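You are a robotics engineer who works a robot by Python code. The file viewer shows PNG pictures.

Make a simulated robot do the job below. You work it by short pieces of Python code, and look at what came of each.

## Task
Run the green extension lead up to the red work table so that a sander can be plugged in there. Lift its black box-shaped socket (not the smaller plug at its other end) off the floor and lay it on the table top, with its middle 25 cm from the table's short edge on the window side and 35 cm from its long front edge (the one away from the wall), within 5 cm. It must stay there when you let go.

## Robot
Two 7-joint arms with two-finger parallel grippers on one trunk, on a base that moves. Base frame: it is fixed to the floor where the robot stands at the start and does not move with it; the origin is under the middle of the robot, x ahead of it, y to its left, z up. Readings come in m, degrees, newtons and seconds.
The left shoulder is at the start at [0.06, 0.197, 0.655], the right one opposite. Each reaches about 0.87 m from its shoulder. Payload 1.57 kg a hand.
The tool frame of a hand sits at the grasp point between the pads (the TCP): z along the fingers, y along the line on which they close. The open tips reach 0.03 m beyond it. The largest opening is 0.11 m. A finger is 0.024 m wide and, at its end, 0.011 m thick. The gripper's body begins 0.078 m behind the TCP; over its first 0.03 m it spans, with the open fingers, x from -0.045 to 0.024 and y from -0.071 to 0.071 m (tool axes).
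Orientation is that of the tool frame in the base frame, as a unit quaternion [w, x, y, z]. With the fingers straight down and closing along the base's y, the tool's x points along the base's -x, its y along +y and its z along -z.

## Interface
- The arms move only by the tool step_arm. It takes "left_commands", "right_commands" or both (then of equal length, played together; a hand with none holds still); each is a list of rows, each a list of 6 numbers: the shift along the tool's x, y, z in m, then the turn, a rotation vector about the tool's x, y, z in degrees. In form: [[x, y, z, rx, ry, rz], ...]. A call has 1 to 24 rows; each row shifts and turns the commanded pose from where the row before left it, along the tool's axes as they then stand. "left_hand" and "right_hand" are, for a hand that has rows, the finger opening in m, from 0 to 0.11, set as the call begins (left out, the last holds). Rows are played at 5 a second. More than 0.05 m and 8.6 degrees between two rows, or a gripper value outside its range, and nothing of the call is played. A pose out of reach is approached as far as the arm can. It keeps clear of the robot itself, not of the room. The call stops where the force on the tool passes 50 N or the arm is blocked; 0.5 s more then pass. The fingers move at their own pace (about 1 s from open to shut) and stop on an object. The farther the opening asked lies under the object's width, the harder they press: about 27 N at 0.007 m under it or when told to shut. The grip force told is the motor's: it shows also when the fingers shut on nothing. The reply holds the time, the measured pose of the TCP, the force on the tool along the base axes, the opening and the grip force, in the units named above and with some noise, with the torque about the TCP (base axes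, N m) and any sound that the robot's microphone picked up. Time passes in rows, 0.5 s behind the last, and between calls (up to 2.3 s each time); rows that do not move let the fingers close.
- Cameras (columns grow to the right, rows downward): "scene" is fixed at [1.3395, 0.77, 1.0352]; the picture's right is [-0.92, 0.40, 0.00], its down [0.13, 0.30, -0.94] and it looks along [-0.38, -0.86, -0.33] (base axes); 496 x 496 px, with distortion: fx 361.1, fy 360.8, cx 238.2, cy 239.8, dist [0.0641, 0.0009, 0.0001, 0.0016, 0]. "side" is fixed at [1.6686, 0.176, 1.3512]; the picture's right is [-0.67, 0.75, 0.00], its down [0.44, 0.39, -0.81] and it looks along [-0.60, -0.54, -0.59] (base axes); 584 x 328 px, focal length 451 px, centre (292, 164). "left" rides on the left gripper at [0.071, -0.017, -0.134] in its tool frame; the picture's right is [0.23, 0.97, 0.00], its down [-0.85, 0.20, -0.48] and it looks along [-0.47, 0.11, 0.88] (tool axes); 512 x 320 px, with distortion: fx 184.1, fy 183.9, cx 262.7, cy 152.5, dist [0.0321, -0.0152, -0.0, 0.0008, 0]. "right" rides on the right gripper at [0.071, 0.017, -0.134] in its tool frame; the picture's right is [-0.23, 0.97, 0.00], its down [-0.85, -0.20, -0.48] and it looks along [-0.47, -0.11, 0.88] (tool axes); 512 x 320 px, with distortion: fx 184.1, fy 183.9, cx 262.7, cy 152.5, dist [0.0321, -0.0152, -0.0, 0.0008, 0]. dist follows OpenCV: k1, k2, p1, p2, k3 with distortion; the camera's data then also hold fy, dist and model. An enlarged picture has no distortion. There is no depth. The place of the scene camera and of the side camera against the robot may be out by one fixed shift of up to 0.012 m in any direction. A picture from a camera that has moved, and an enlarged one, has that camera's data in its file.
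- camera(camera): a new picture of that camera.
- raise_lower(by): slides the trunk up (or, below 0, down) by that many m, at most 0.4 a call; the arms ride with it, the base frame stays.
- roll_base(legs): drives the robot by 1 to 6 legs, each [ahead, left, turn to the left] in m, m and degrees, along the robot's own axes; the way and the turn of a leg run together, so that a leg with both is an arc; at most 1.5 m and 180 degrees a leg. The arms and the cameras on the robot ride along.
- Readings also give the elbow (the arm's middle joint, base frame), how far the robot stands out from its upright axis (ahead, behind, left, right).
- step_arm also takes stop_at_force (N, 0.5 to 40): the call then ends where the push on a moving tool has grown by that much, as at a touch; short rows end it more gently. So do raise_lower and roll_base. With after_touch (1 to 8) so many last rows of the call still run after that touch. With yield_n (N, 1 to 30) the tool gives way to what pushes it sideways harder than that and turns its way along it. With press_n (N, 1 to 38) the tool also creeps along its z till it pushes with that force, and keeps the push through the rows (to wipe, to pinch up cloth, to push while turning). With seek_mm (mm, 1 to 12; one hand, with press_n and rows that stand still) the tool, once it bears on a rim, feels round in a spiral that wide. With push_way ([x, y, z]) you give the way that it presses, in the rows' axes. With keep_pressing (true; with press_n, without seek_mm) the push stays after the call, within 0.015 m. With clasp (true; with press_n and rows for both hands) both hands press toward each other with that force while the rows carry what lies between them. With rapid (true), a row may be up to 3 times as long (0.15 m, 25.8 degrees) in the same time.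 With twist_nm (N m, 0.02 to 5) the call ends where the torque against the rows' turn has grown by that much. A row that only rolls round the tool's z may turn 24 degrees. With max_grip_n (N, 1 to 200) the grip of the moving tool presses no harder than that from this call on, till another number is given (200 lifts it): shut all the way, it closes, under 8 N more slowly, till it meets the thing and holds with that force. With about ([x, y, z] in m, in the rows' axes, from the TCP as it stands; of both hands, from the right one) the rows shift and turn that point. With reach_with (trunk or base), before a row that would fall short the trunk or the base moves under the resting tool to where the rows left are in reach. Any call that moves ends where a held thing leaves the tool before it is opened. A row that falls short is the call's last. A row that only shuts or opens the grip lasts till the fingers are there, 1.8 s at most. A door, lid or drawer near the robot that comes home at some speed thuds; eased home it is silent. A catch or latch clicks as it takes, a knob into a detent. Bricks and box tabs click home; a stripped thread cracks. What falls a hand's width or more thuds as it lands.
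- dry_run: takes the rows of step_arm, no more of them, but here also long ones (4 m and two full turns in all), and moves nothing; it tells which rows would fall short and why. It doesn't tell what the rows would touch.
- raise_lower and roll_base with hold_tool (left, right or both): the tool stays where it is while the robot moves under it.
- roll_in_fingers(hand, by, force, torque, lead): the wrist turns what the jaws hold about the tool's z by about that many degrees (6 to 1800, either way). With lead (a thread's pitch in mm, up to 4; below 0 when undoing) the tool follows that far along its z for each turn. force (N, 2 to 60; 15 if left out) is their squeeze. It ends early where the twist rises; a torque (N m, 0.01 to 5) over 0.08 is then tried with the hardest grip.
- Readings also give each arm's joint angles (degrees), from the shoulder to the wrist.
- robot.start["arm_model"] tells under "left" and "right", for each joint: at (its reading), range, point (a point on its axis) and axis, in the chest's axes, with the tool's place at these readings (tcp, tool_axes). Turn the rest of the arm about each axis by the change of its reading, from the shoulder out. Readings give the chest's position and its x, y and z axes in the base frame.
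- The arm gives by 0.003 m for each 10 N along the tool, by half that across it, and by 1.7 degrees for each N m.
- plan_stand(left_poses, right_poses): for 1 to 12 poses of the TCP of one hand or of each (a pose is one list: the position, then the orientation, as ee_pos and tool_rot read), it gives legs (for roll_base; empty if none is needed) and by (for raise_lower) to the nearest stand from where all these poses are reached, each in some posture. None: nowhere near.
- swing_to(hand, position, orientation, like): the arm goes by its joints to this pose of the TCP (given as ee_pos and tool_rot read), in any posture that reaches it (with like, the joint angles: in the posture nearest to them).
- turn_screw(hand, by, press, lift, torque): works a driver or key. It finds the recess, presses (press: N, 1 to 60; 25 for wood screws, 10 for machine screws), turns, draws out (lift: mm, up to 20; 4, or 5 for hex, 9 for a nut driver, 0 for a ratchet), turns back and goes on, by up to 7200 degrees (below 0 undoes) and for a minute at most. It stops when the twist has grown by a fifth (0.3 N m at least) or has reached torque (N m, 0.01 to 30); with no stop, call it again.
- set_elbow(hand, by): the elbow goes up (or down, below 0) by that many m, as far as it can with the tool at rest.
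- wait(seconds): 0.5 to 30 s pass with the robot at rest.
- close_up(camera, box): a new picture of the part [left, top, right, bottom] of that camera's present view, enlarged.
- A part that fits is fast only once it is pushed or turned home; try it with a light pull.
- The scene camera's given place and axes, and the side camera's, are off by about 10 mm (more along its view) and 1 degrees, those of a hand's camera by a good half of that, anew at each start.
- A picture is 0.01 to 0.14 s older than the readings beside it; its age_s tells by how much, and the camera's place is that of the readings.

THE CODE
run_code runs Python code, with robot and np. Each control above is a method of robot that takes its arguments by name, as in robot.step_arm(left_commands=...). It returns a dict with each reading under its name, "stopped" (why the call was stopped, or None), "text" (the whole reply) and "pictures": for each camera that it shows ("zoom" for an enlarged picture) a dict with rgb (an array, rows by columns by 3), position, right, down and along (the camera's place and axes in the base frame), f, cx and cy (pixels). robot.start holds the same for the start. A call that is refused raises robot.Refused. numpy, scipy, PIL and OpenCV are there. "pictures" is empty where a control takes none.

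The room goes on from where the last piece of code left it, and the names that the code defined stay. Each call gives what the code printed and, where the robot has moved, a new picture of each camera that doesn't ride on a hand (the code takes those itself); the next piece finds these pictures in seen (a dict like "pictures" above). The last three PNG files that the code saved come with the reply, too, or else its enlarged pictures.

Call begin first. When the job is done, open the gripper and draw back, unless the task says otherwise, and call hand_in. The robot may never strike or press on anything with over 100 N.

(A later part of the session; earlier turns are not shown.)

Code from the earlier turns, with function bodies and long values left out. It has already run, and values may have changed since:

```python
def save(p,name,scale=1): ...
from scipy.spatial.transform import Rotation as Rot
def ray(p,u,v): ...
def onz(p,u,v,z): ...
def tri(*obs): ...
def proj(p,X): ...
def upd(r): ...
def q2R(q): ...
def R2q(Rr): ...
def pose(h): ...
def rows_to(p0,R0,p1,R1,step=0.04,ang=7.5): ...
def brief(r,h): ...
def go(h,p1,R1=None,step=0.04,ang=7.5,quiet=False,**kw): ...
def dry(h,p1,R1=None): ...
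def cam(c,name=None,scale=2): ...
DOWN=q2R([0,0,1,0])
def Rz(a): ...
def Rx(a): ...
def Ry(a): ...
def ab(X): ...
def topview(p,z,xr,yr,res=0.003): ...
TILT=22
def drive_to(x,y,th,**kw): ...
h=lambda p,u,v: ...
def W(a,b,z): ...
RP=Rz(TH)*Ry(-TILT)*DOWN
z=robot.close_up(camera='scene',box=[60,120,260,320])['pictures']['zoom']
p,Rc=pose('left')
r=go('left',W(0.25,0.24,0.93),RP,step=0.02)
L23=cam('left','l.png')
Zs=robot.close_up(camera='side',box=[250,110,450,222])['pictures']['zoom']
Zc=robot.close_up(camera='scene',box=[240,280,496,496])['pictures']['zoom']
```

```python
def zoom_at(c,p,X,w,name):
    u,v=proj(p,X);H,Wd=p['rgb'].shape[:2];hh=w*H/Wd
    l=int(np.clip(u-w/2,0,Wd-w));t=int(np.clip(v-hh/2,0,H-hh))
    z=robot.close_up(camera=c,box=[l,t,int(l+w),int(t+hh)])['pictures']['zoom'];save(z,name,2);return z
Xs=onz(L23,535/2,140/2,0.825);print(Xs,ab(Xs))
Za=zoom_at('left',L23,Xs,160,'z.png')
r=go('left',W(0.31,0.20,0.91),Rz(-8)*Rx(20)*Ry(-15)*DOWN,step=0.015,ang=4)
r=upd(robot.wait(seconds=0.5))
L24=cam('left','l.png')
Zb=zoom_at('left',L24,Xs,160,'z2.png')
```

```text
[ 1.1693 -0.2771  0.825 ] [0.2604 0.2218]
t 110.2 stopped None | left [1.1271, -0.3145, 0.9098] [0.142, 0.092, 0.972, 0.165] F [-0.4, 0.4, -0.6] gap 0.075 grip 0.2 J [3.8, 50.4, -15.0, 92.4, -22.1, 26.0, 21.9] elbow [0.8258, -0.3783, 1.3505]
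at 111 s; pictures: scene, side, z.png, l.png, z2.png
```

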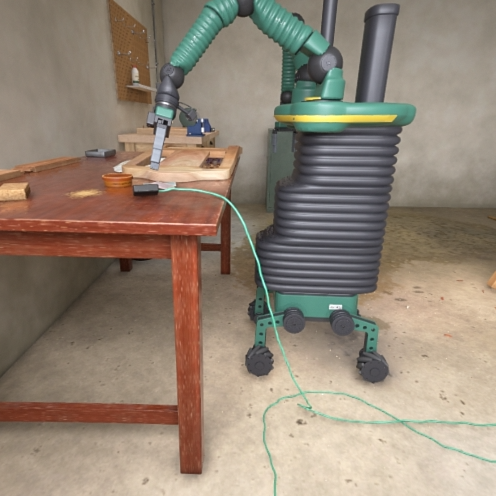

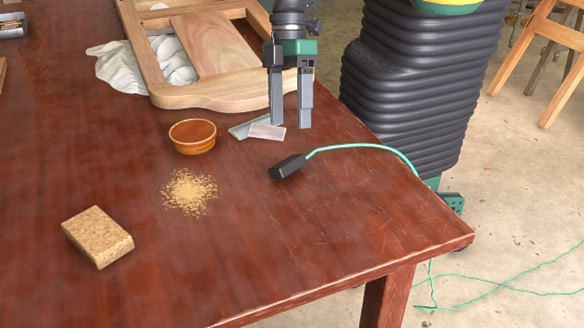

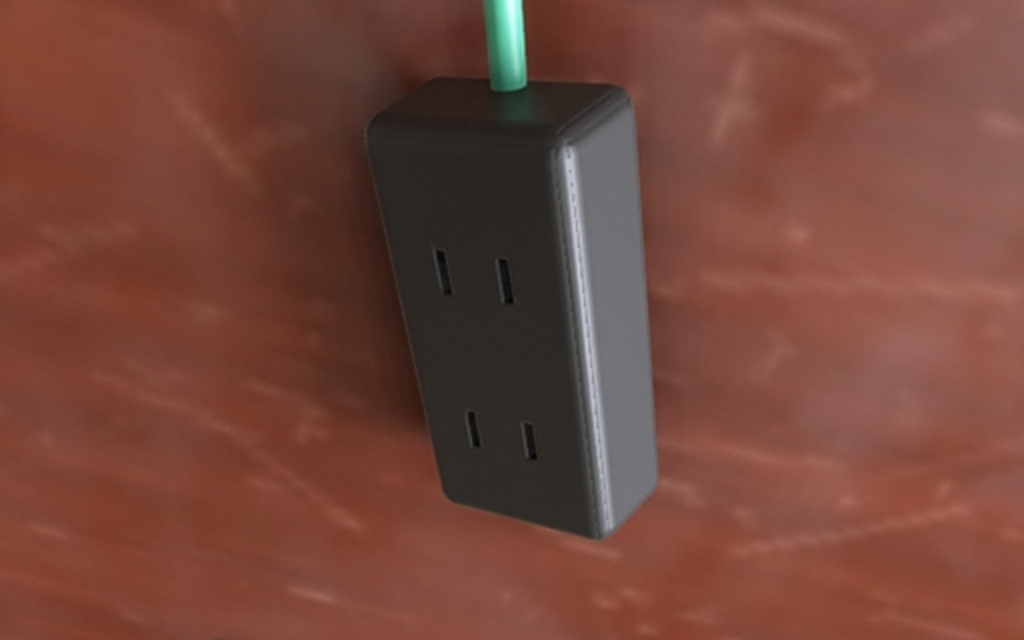

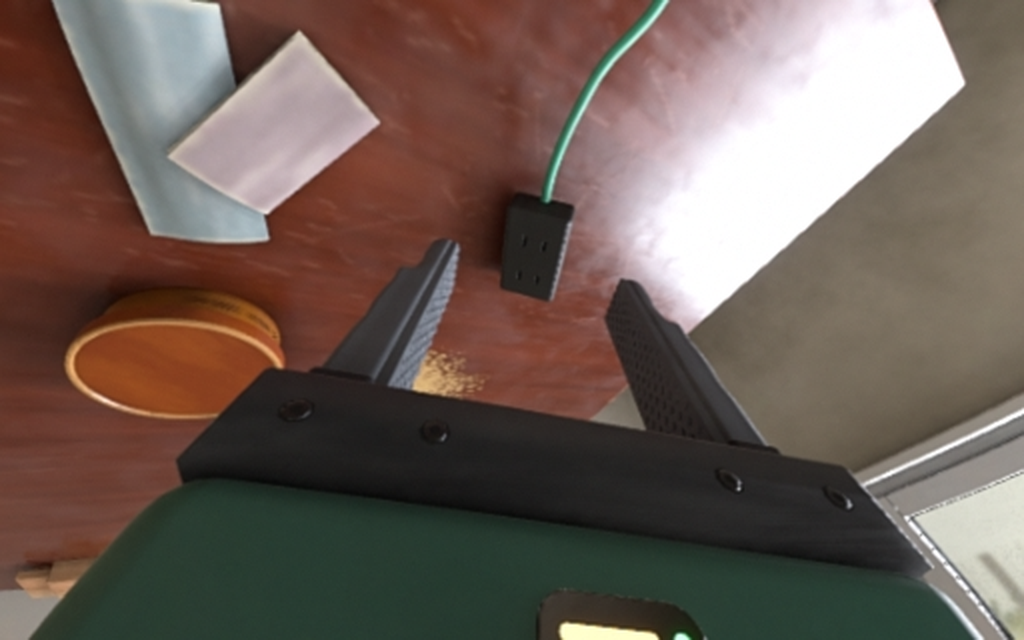

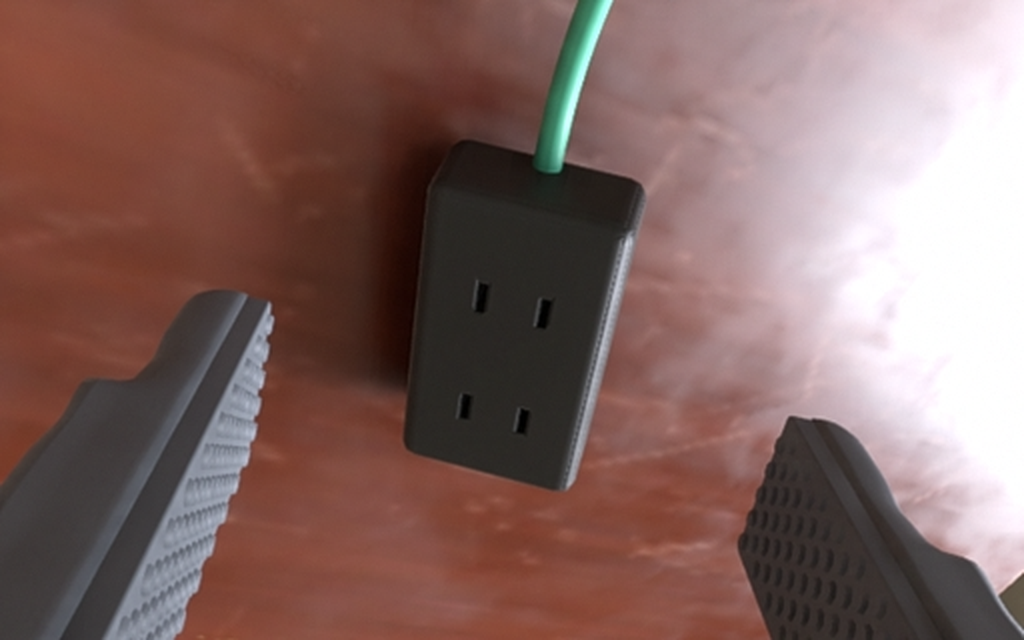

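```python
def sock(Za,aa,Zb,bb):
    T=[tri(h(Za,*a),h(Zb,*b)) for a,b in zip(aa,bb)];P=np.array([t[0] for t in T]);print([round(t[1][0],4) for t in T])
    x=(P[2]+P[3]-P[0]-P[1])/2;y=(P[1]+P[3]-P[0]-P[2])/2;print('spacing',np.linalg.norm(x),np.linalg.norm(y))
    x/=np.linalg.norm(x);y-=x*(y@x);y/=np.linalg.norm(y);n=np.cross(x,y)
    Rs=Rot.from_matrix(np.array([x,y,n]).T);c=P.mean(0)-0.012*n
    print('centre',c,'ab',ab(c),'yaw,pitch,roll',Rs.as_euler('ZYX',degrees=True));return c,Rs
cs,Rs=sock(Za,[(442,272),(504,281),(473,430),(529,441)],Zb,[(481,297),(544,313),(464,406),(522,421)])
```

```text
[0.0007, 0.0007, 0.0009, 0.001]
spacing 0.02837693534067908 0.012937661958369989
centre [ 1.1718 -0.2756  0.8234] ab [0.258  0.2234] yaw,pitch,roll [-2.5898  0.1875 32.8175]
at 111 s; pictures: none, as the robot has not moved
```

```python
Rb=Rz(-2.6)*Rx(20);RG2=Rb*Ry(-TILT)*DOWN
G2=cs+Rb.apply([-0.0064,0,0.026])
r=go('left',G2+Rb.apply([0,0,0.04]),RG2,step=0.015,ang=4,left_hand=0.056)
r=go('left',G2+Rb.apply([0,0,0.015]),RG2,step=0.008)
L25=cam('left','l.png')
z=robot.close_up(camera='side',box=[230,115,370,194])['pictures']['zoom'];save(z,'z.png',2)
print(G2)
```

```text
t 112.1 stopped None | left [1.164, -0.2969, 0.886] [0.189, 0.059, 0.966, 0.164] F [0.0, 0.4, 0.0] gap 0.0559 grip 0.0 J [4.2, 57.5, -18.4, 86.7, -21.4, 19.6, 26.5] elbow [0.8497, -0.3821, 1.3187]
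t 113.2 stopped None | left [1.1659, -0.2875, 0.8625] [0.193, 0.053, 0.966, 0.166] F [-0.1, 0.2, -1.0] gap 0.0559 grip 0.1 J [4.5, 61.0, -19.3, 85.6, -21.1, 17.1, 27.7] elbow [0.8557, -0.3833, 1.2951]
[ 1.165  -0.2841  0.8478]
at 113 s; pictures: scene, side, l.png, z.png
```

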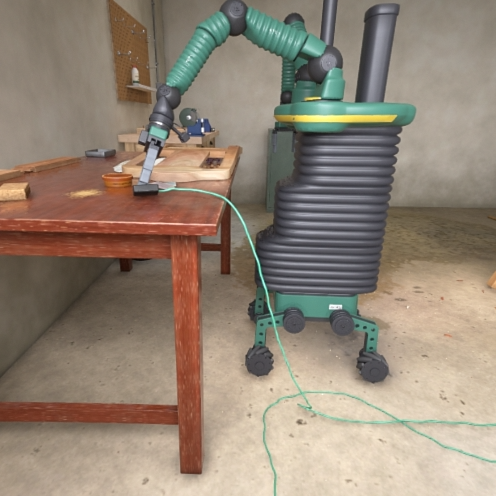

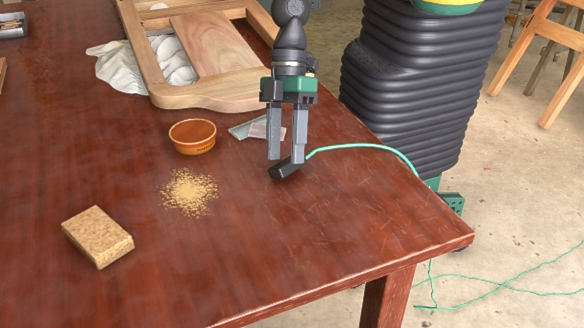

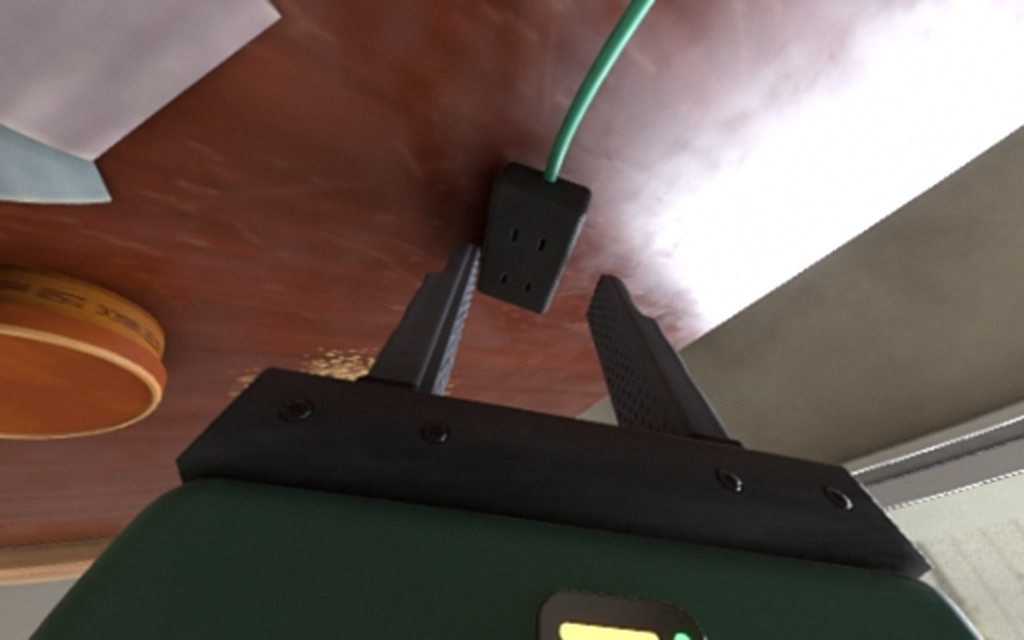

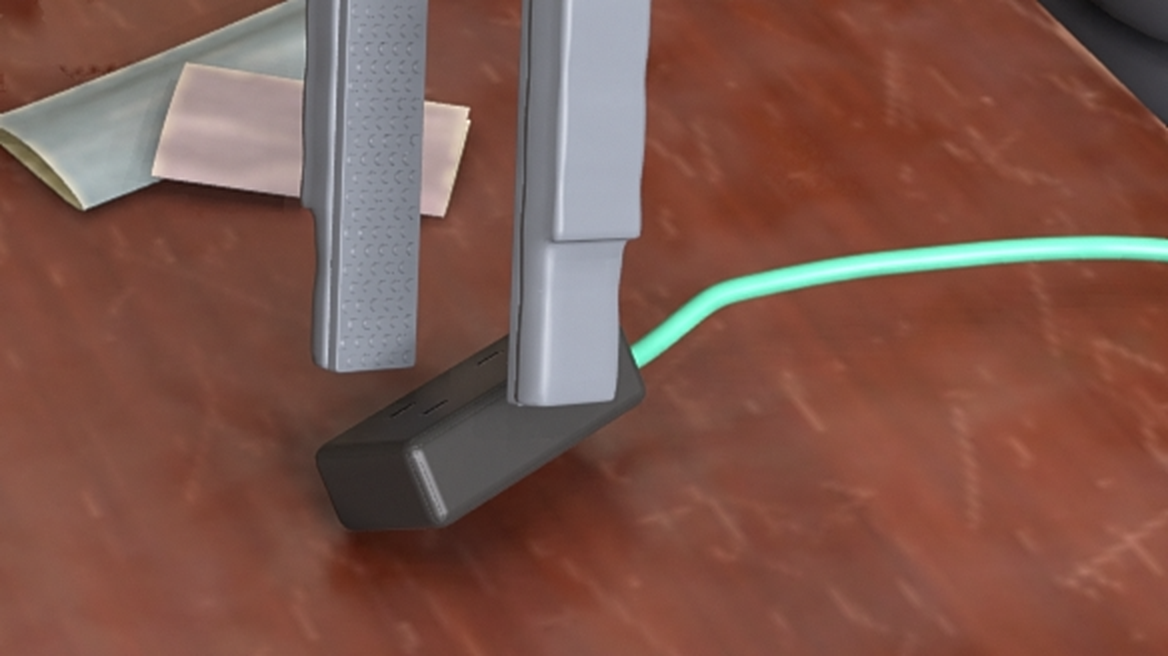

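```python
G2b=G2+Rb.apply([0,-0.003,0])
r=go('left',G2b+Rb.apply([0,0,0.013]),RG2,step=0.004)
r=go('left',G2b+[0,0,-0.001],RG2,step=0.003,stop_at_force=4)
L26=cam('left','l.png')
r=upd(robot.step_arm(left_commands=[[0]*6]*5,left_hand=0.0));brief(r,'left')
L27=cam('left','l2.png')
z=robot.close_up(camera='side',box=[230,115,370,194])['pictures']['zoom'];save(z,'z.png',2)
```

```text
t 113.9 stopped None | left [1.165, -0.2923, 0.8583] [0.193, 0.053, 0.966, 0.166] F [0.1, -0.4, 0.3] gap 0.0559 grip 0.1 J [3.8, 61.5, -19.5, 85.5, -20.9, 16.9, 28.2] elbow [0.853, -0.3865, 1.2994]
t 115.4 stopped None | left [1.1659, -0.2878, 0.8467] [0.19, 0.054, 0.966, 0.167] F [0.5, 0.7, 0.1] gap 0.0559 grip 0.0 J [4.4, 63.3, -19.5, 84.5, -20.9, 16.4, 28.2] elbow [0.8605, -0.387, 1.2871]
t 117.0 stopped None | left [1.1653, -0.2871, 0.8462] [0.188, 0.06, 0.966, 0.168] F [0.7, 0.1, 0.1] gap 0.0406 grip 26.9 J [4.5, 63.2, -19.5, 84.7, -21.1, 16.2, 27.7] elbow [0.862, -0.3876, 1.2865]
at 117 s; pictures: scene, side, l.png, l2.png, z.png
```

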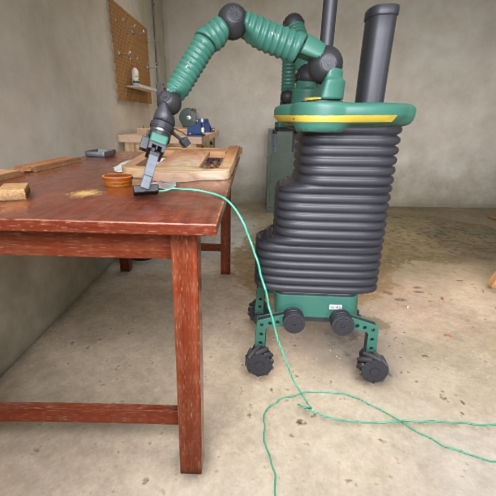

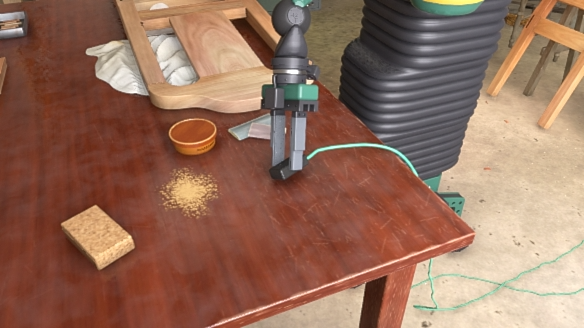

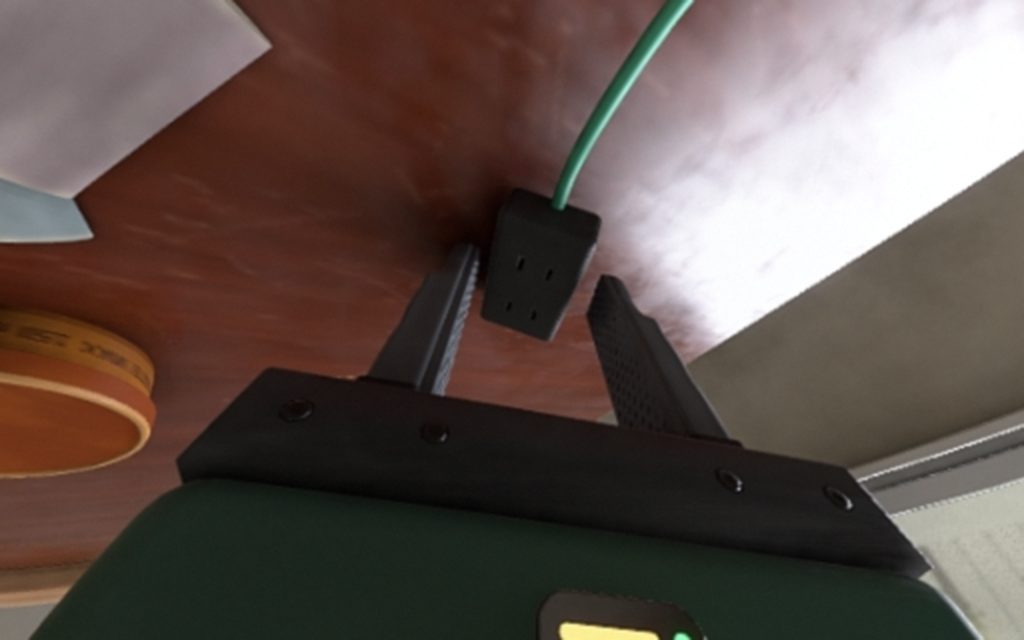

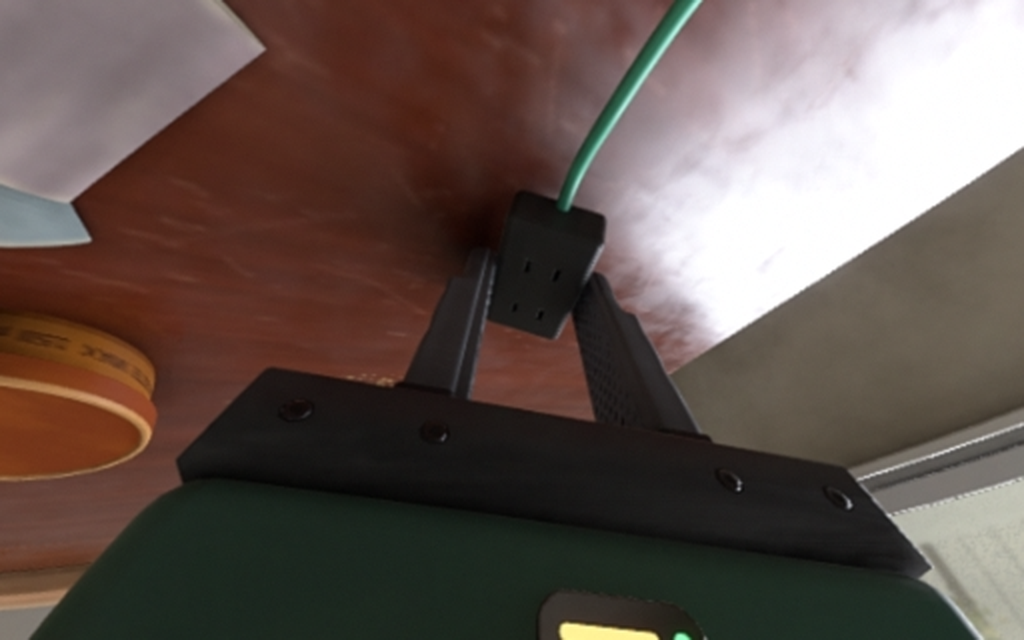

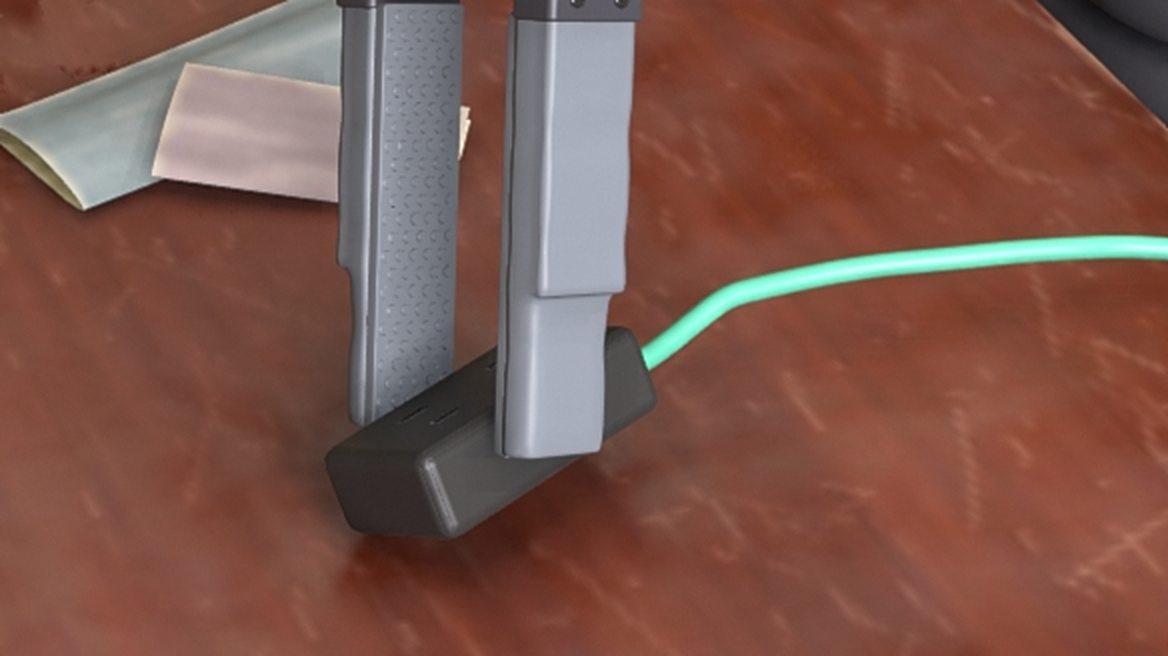

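```python
RL=Rz(-10)*Ry(-TILT)*DOWN
r=go('left',G2b+[0,0,0.012],RG2,step=0.006)
r=go('left',W(0.25,0.22,0.858),RL,step=0.006,ang=3)
r=go('left',W(0.25,0.22,0.834),RL,step=0.002,stop_at_force=6)
r=upd(robot.wait(seconds=0.6));brief(r,'left')
L28=cam('left','l.png')
z=robot.close_up(camera='scene',box=[100,150,190,240])['pictures']['zoom'];save(z,'z.png',2)
```

```text
t 118.0 stopped None | left [1.1633, -0.2866, 0.8588] [0.196, 0.053, 0.965, 0.166] F [-0.9, 0.5, -0.4] gap 0.041 grip 0.1 J [3.8, 61.3, -20.2, 86.5, -21.0, 15.6, 28.2] elbow [0.8553, -0.3837, 1.2961]
t 119.6 stopped stopped in row 6 (left hand): the held thing left the tool; the commanded pose is now the measured one | left [1.1686, -0.276, 0.8579] [0.195, 0.071, 0.976, 0.067] F [-0.1, -0.5, 0.3] gap 0.0 grip 14.9 J [23.4, 57.9, -1.9, 86.5, -21.2, 13.6, 13.3] elbow [0.8663, -0.3006, 1.3127]
t 123.2 stopped None | left [1.1703, -0.2668, 0.8335] [0.188, 0.083, 0.978, -0.016] F [0.2, 0.2, -0.6] gap 0.0 grip 15.3 J [40.1, 63.1, 14.4, 82.4, -21.4, 15.3, 0.1] elbow [0.8644, -0.2252, 1.2873]
t 123.8 stopped None | left [1.1704, -0.2668, 0.8336] [0.188, 0.083, 0.978, -0.016] F [0.5, -0.4, -0.2] gap 0.0 grip 15.0 J [40.1, 63.1, 14.4, 82.4, -21.4, 15.3, 0.1] elbow [0.8683, -0.2266, 1.2851]
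at 124 s; pictures: scene, side, l.png, z.png
```

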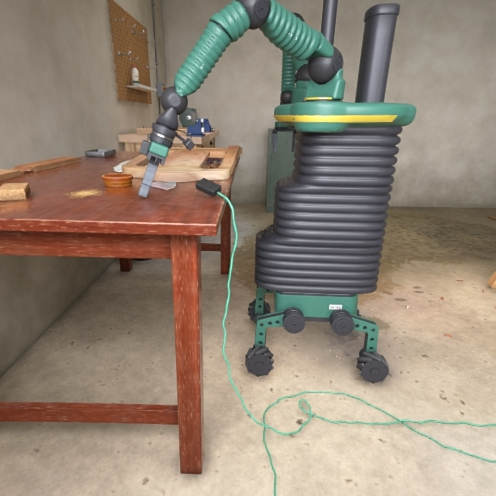

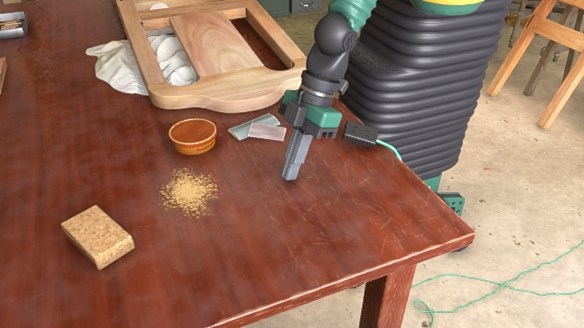

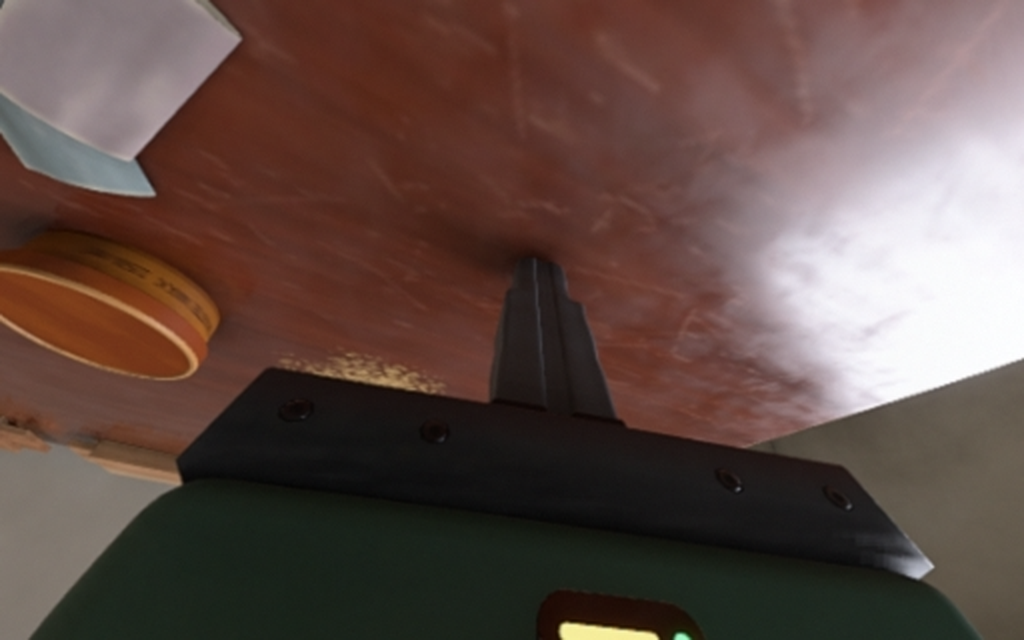

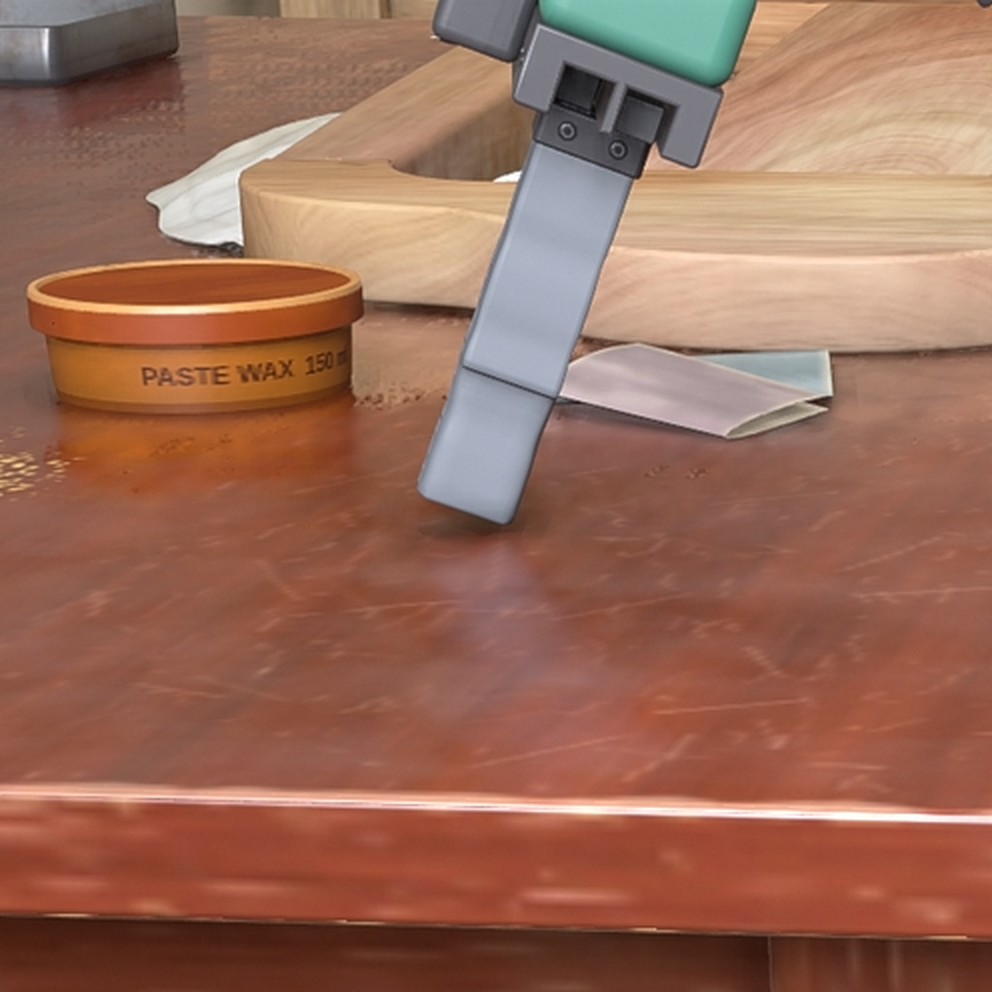

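```python
Zs=robot.close_up(camera='side',box=[325,105,435,167])['pictures']['zoom'];save(Zs,'z.png',2)
Zc=robot.close_up(camera='scene',box=[175,155,260,240])['pictures']['zoom'];save(Zc,'z2.png',2)
Zf=robot.close_up(camera='scene',box=[190,300,386,496])['pictures']['zoom'];save(Zf,'z3.png',2)
```

```text
at 124 s; pictures: z.png, z2.png, z3.png
```

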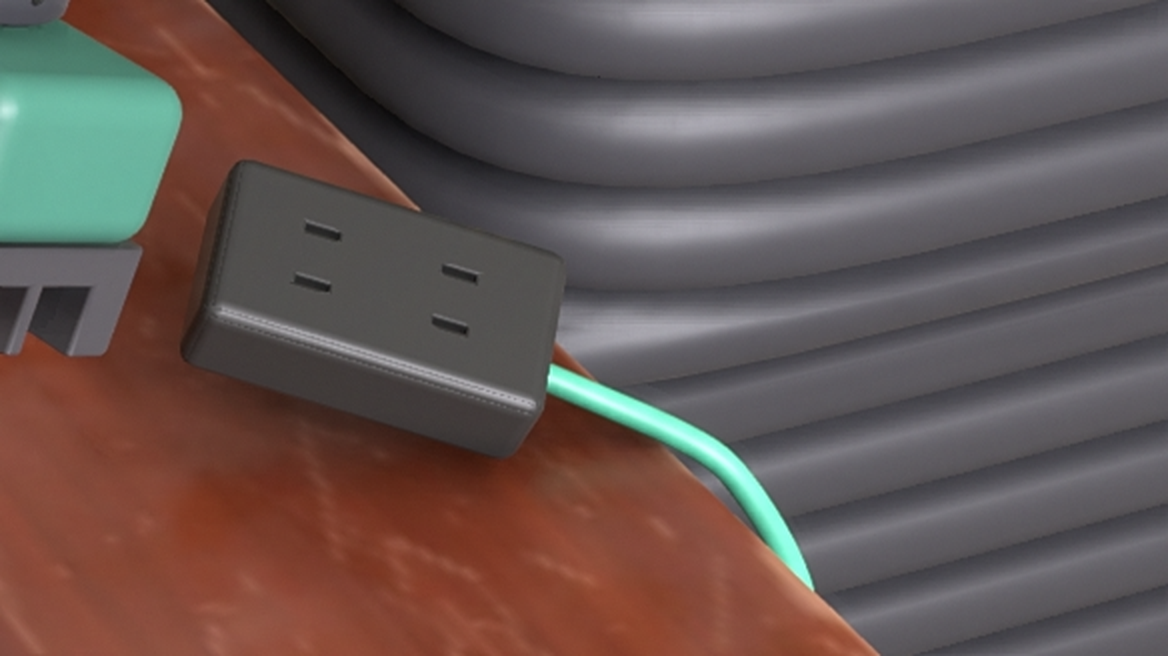

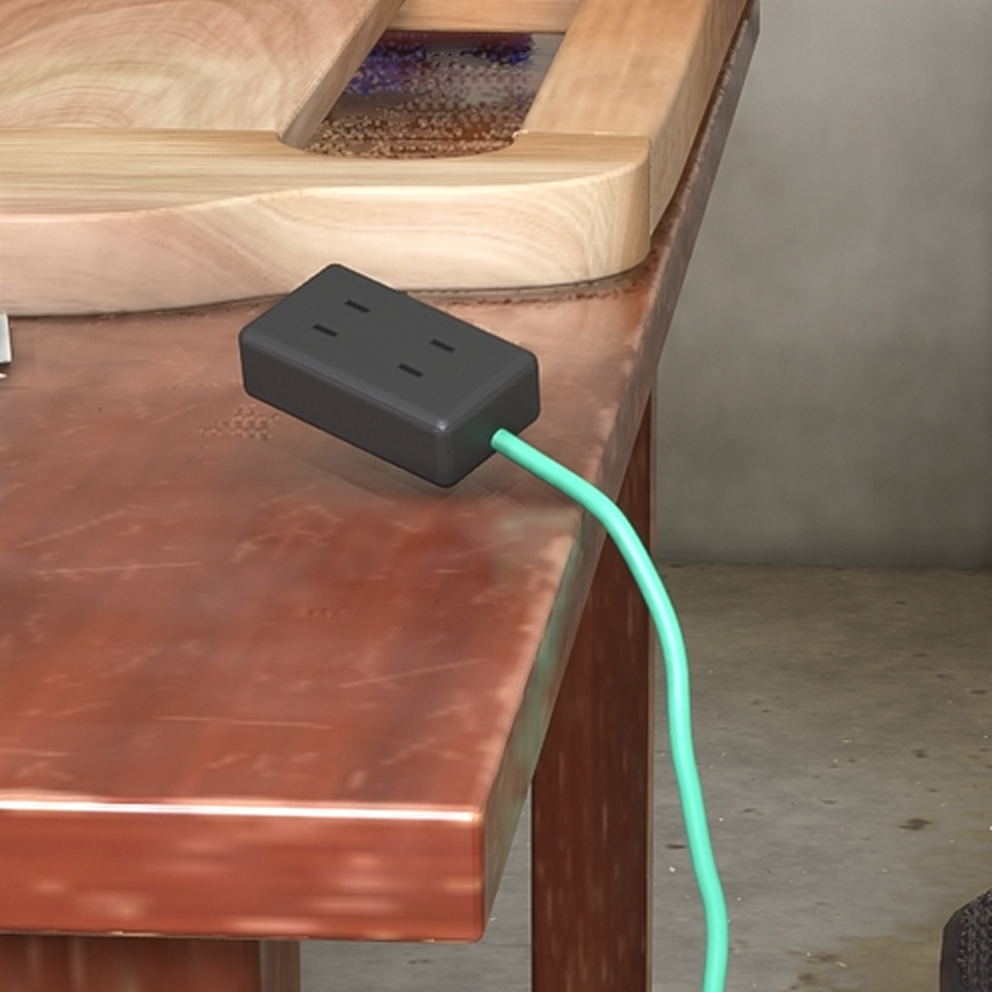

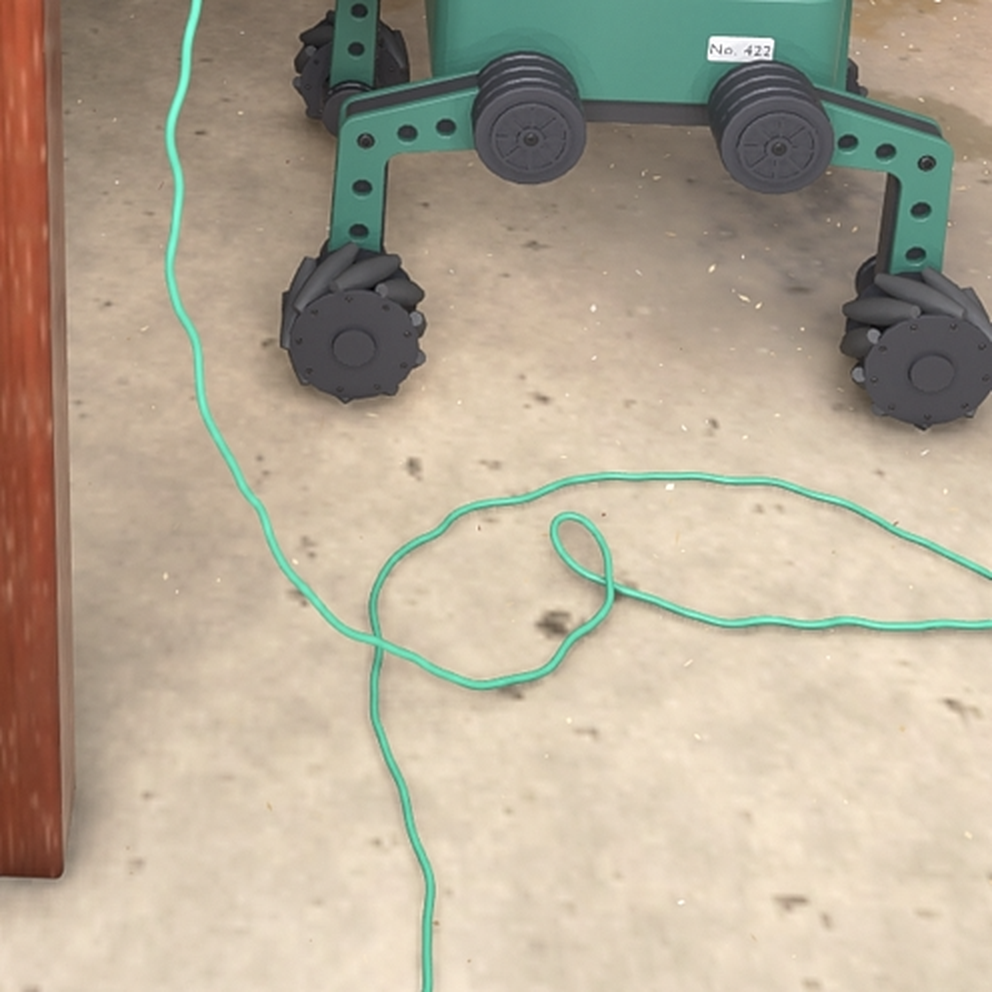

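```python
Xs,e=tri(h(Zs,385,281),h(Zc,383,336));print(Xs,e,ab(Xs))
r=go('left',W(0.25,0.22,0.95),RL,step=0.02)
r=go('left',W(0.22,0.09,0.94),Rz(-30)*Ry(-15)*DOWN,step=0.02,ang=4,left_hand=0.08)
r=upd(robot.wait(seconds=0.5))
La=cam('left');Za=zoom_at('left',La,Xs,160,'z.png')
r=go('left',W(0.28,0.02,0.92),Rz(-35)*Ry(-35)*DOWN,step=0.015,ang=4)
r=upd(robot.wait(seconds=0.5))
Lb=cam('left','l.png');Zb=zoom_at('left',Lb,Xs,160,'z2.png')
```

```text
[ 0.9866 -0.2473  0.8459] [0.010530337611155542, 0.01053033761115535] [0.3103 0.0435]
t 125.5 stopped None | left [1.173, -0.2663, 0.9504] [0.191, 0.087, 0.978, -0.017] F [-0.1, -0.8, 0.4] gap 0.0 grip 15.4 J [43.7, 48.6, 19.5, 86.4, -18.3, 26.3, -2.4] elbow [0.8305, -0.2249, 1.3556]
t 127.3 stopped None | left [1.0664, -0.1861, 0.9397] [0.127, 0.257, 0.957, -0.035] F [-0.8, 0.3, -0.4] gap 0.0801 grip 0.0 J [67.4, 44.5, 31.8, 101.0, -20.3, 30.5, -32.8] elbow [0.7725, -0.1435, 1.3765]
t 129.6 stopped None | left [0.9775, -0.2093, 0.9201] [0.289, 0.288, 0.909, -0.089] F [0.6, -0.1, 0.3] gap 0.0801 grip 0.1 J [99.0, 49.3, 48.4, 129.9, -23.8, 2.0, -51.4] elbow [0.6842, -0.059, 1.3625]
at 130 s; pictures: scene, side, z.png, l.png, z2.png
```

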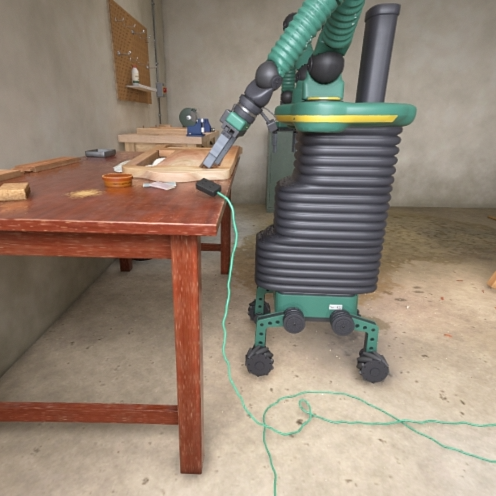

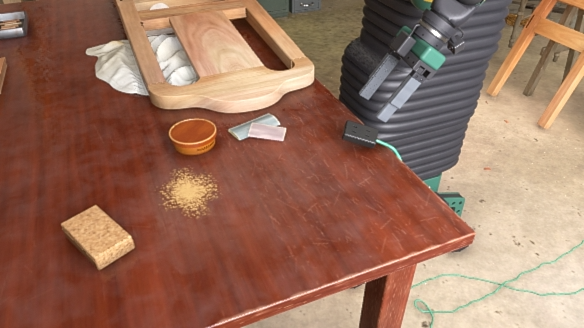

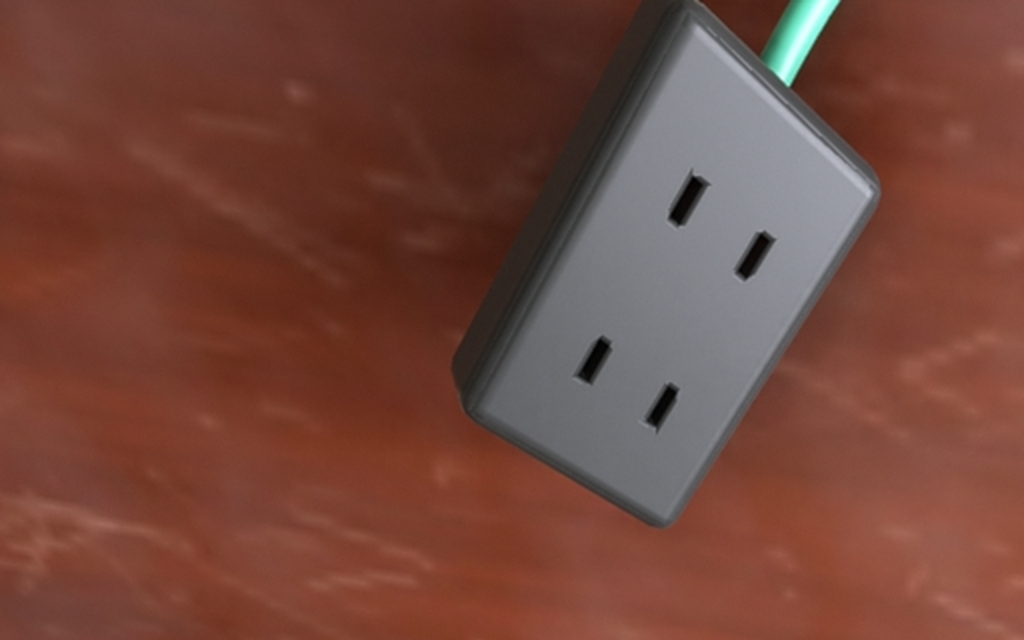

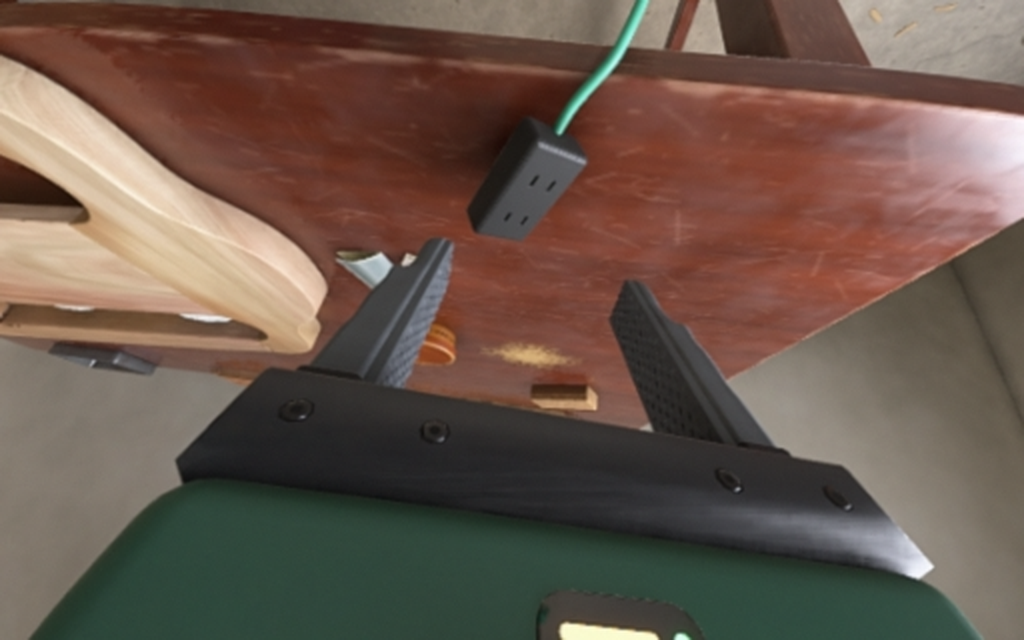

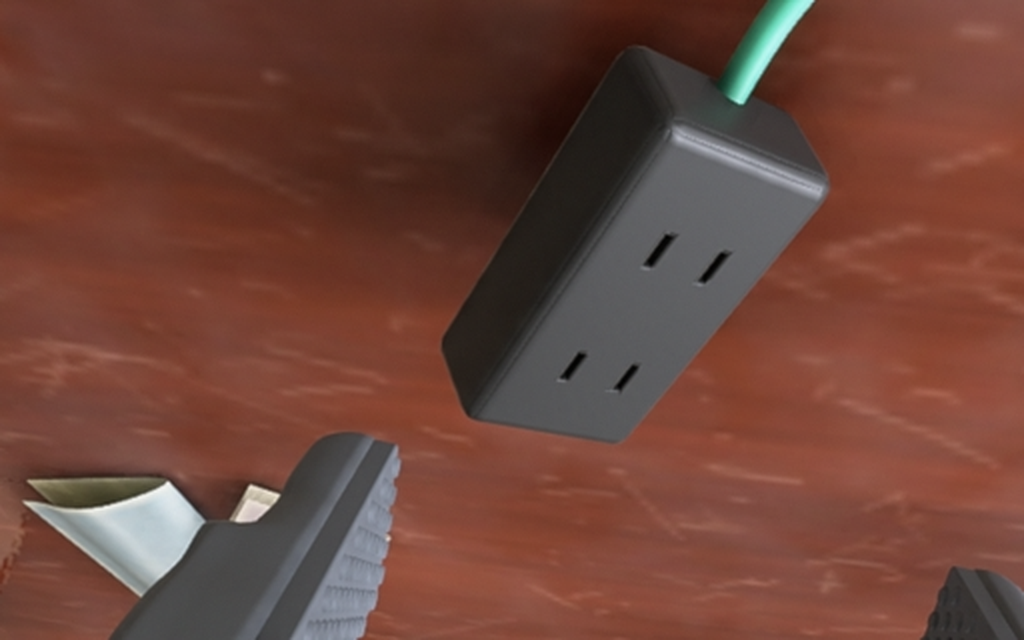

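```python
cs,Rs=sock(Za,[(689,198),(755,256),(594,360),(662,407)],Zb,[(659,251),(714,268),(573,366),(625,378)])
box=np.array([[sx*.035,sy*.02,sz*.012] for sx in(-1,1) for sy in(-1,1) for sz in(-1,1)])
print(cs+Rs.apply(box))
def tips(G,Rt,gap):
    return np.array([G+Rt.apply([sx*.012,sy*(gap/2+t),.03]) for sx in(-1,1) for sy in(-1,1) for t in (0,0.011)])
for tilt in (10,22):
  for dz in (0.018,0.022):
    Rt=Rs*Ry(-tilt)*DOWN;Gt=cs+Rs.apply([-0.003,0,dz]);print(tilt,dz,Gt,tips(Gt,Rt,0.06)[:,2].min())
  dry('left',Gt,Rt)
```

```text
[0.0, 0.0002, 0.0002, 0.0002]
spacing 0.028935693004764732 0.012995676266927334
centre [ 0.9989 -0.2349  0.8261] ab [0.2939 0.0494] yaw,pitch,roll [-56.9801 -14.4995 -23.064 ]
[[ 0.9615 -0.2198  0.8142]
 [ 0.9664 -0.21    0.8356]
 [ 0.9945 -0.203   0.799 ]
 [ 0.9994 -0.1932  0.8204]
 [ 0.9984 -0.2766  0.8317]
 [ 1.0033 -0.2668  0.8531]
 [ 1.0314 -0.2598  0.8165]
 [ 1.0363 -0.2501  0.8379]]
10 0.018 [ 1.001  -0.2252  0.8413] 0.7959625865659928
10 0.022 [ 1.0018 -0.2235  0.8449] 0.7995256394063116
every row is in reach
22 0.018 [ 1.001  -0.2252  0.8413] 0.7970369477985292
22 0.022 [ 1.0018 -0.2235  0.8449] 0.800600000638848
every row is in reach
at 130 s; pictures: scene, side
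```

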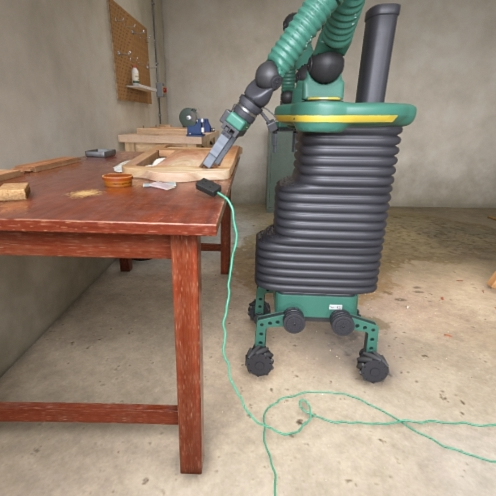

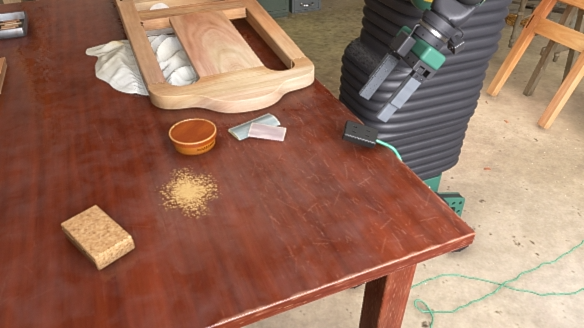

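```python
p,Rc=pose('left')
print('tip centre predicted',2*proj(Lb,p+Rc.apply([0.012,0,0.03])),'seen 536,258')
Rt=Rs*Ry(-TILT)*DOWN
Gt=cs+Rs.apply([0.0,-0.003,0.0235])
print(tips(Gt,Rt,0.058)[:,2].min())
r=go('left',Gt+Rs.apply([-0.01,0,0.06]),Rt,step=0.015,ang=4,left_hand=0.062)
r=go('left',Gt+Rs.apply([-0.004,0,0.025]),Rt,step=0.008)
r=upd(robot.wait(seconds=0.5))
Lc=cam('left','l.png');Zc=zoom_at('left',Lc,cs,160,'z.png')
z=robot.close_up(camera='side',box=[305,85,445,164])['pictures']['zoom'];save(z,'z2.png',2)
```

```text
tip centre predicted [531.7618 253.9198] seen 536,258
0.804204389103893
t 132.4 stopped None | left [1.0089, -0.192, 0.8979] [0.174, 0.433, 0.823, -0.322] F [-0.3, 0.4, 0.0] gap 0.0621 grip 0.1 J [92.8, 78.4, 57.7, 84.1, -23.4, 62.1, -71.3] elbow [0.7305, -0.0154, 1.2217]
t 133.8 stopped None | left [1.0043, -0.2152, 0.8712] [0.174, 0.433, 0.823, -0.322] F [0.7, 0.1, 0.0] gap 0.0621 grip 0.1 J [91.6, 80.4, 55.8, 86.7, -24.5, 57.0, -71.0] elbow [0.7373, -0.0196, 1.2083]
at 134 s; pictures: scene, side, l.png, z.png, z2.png
```

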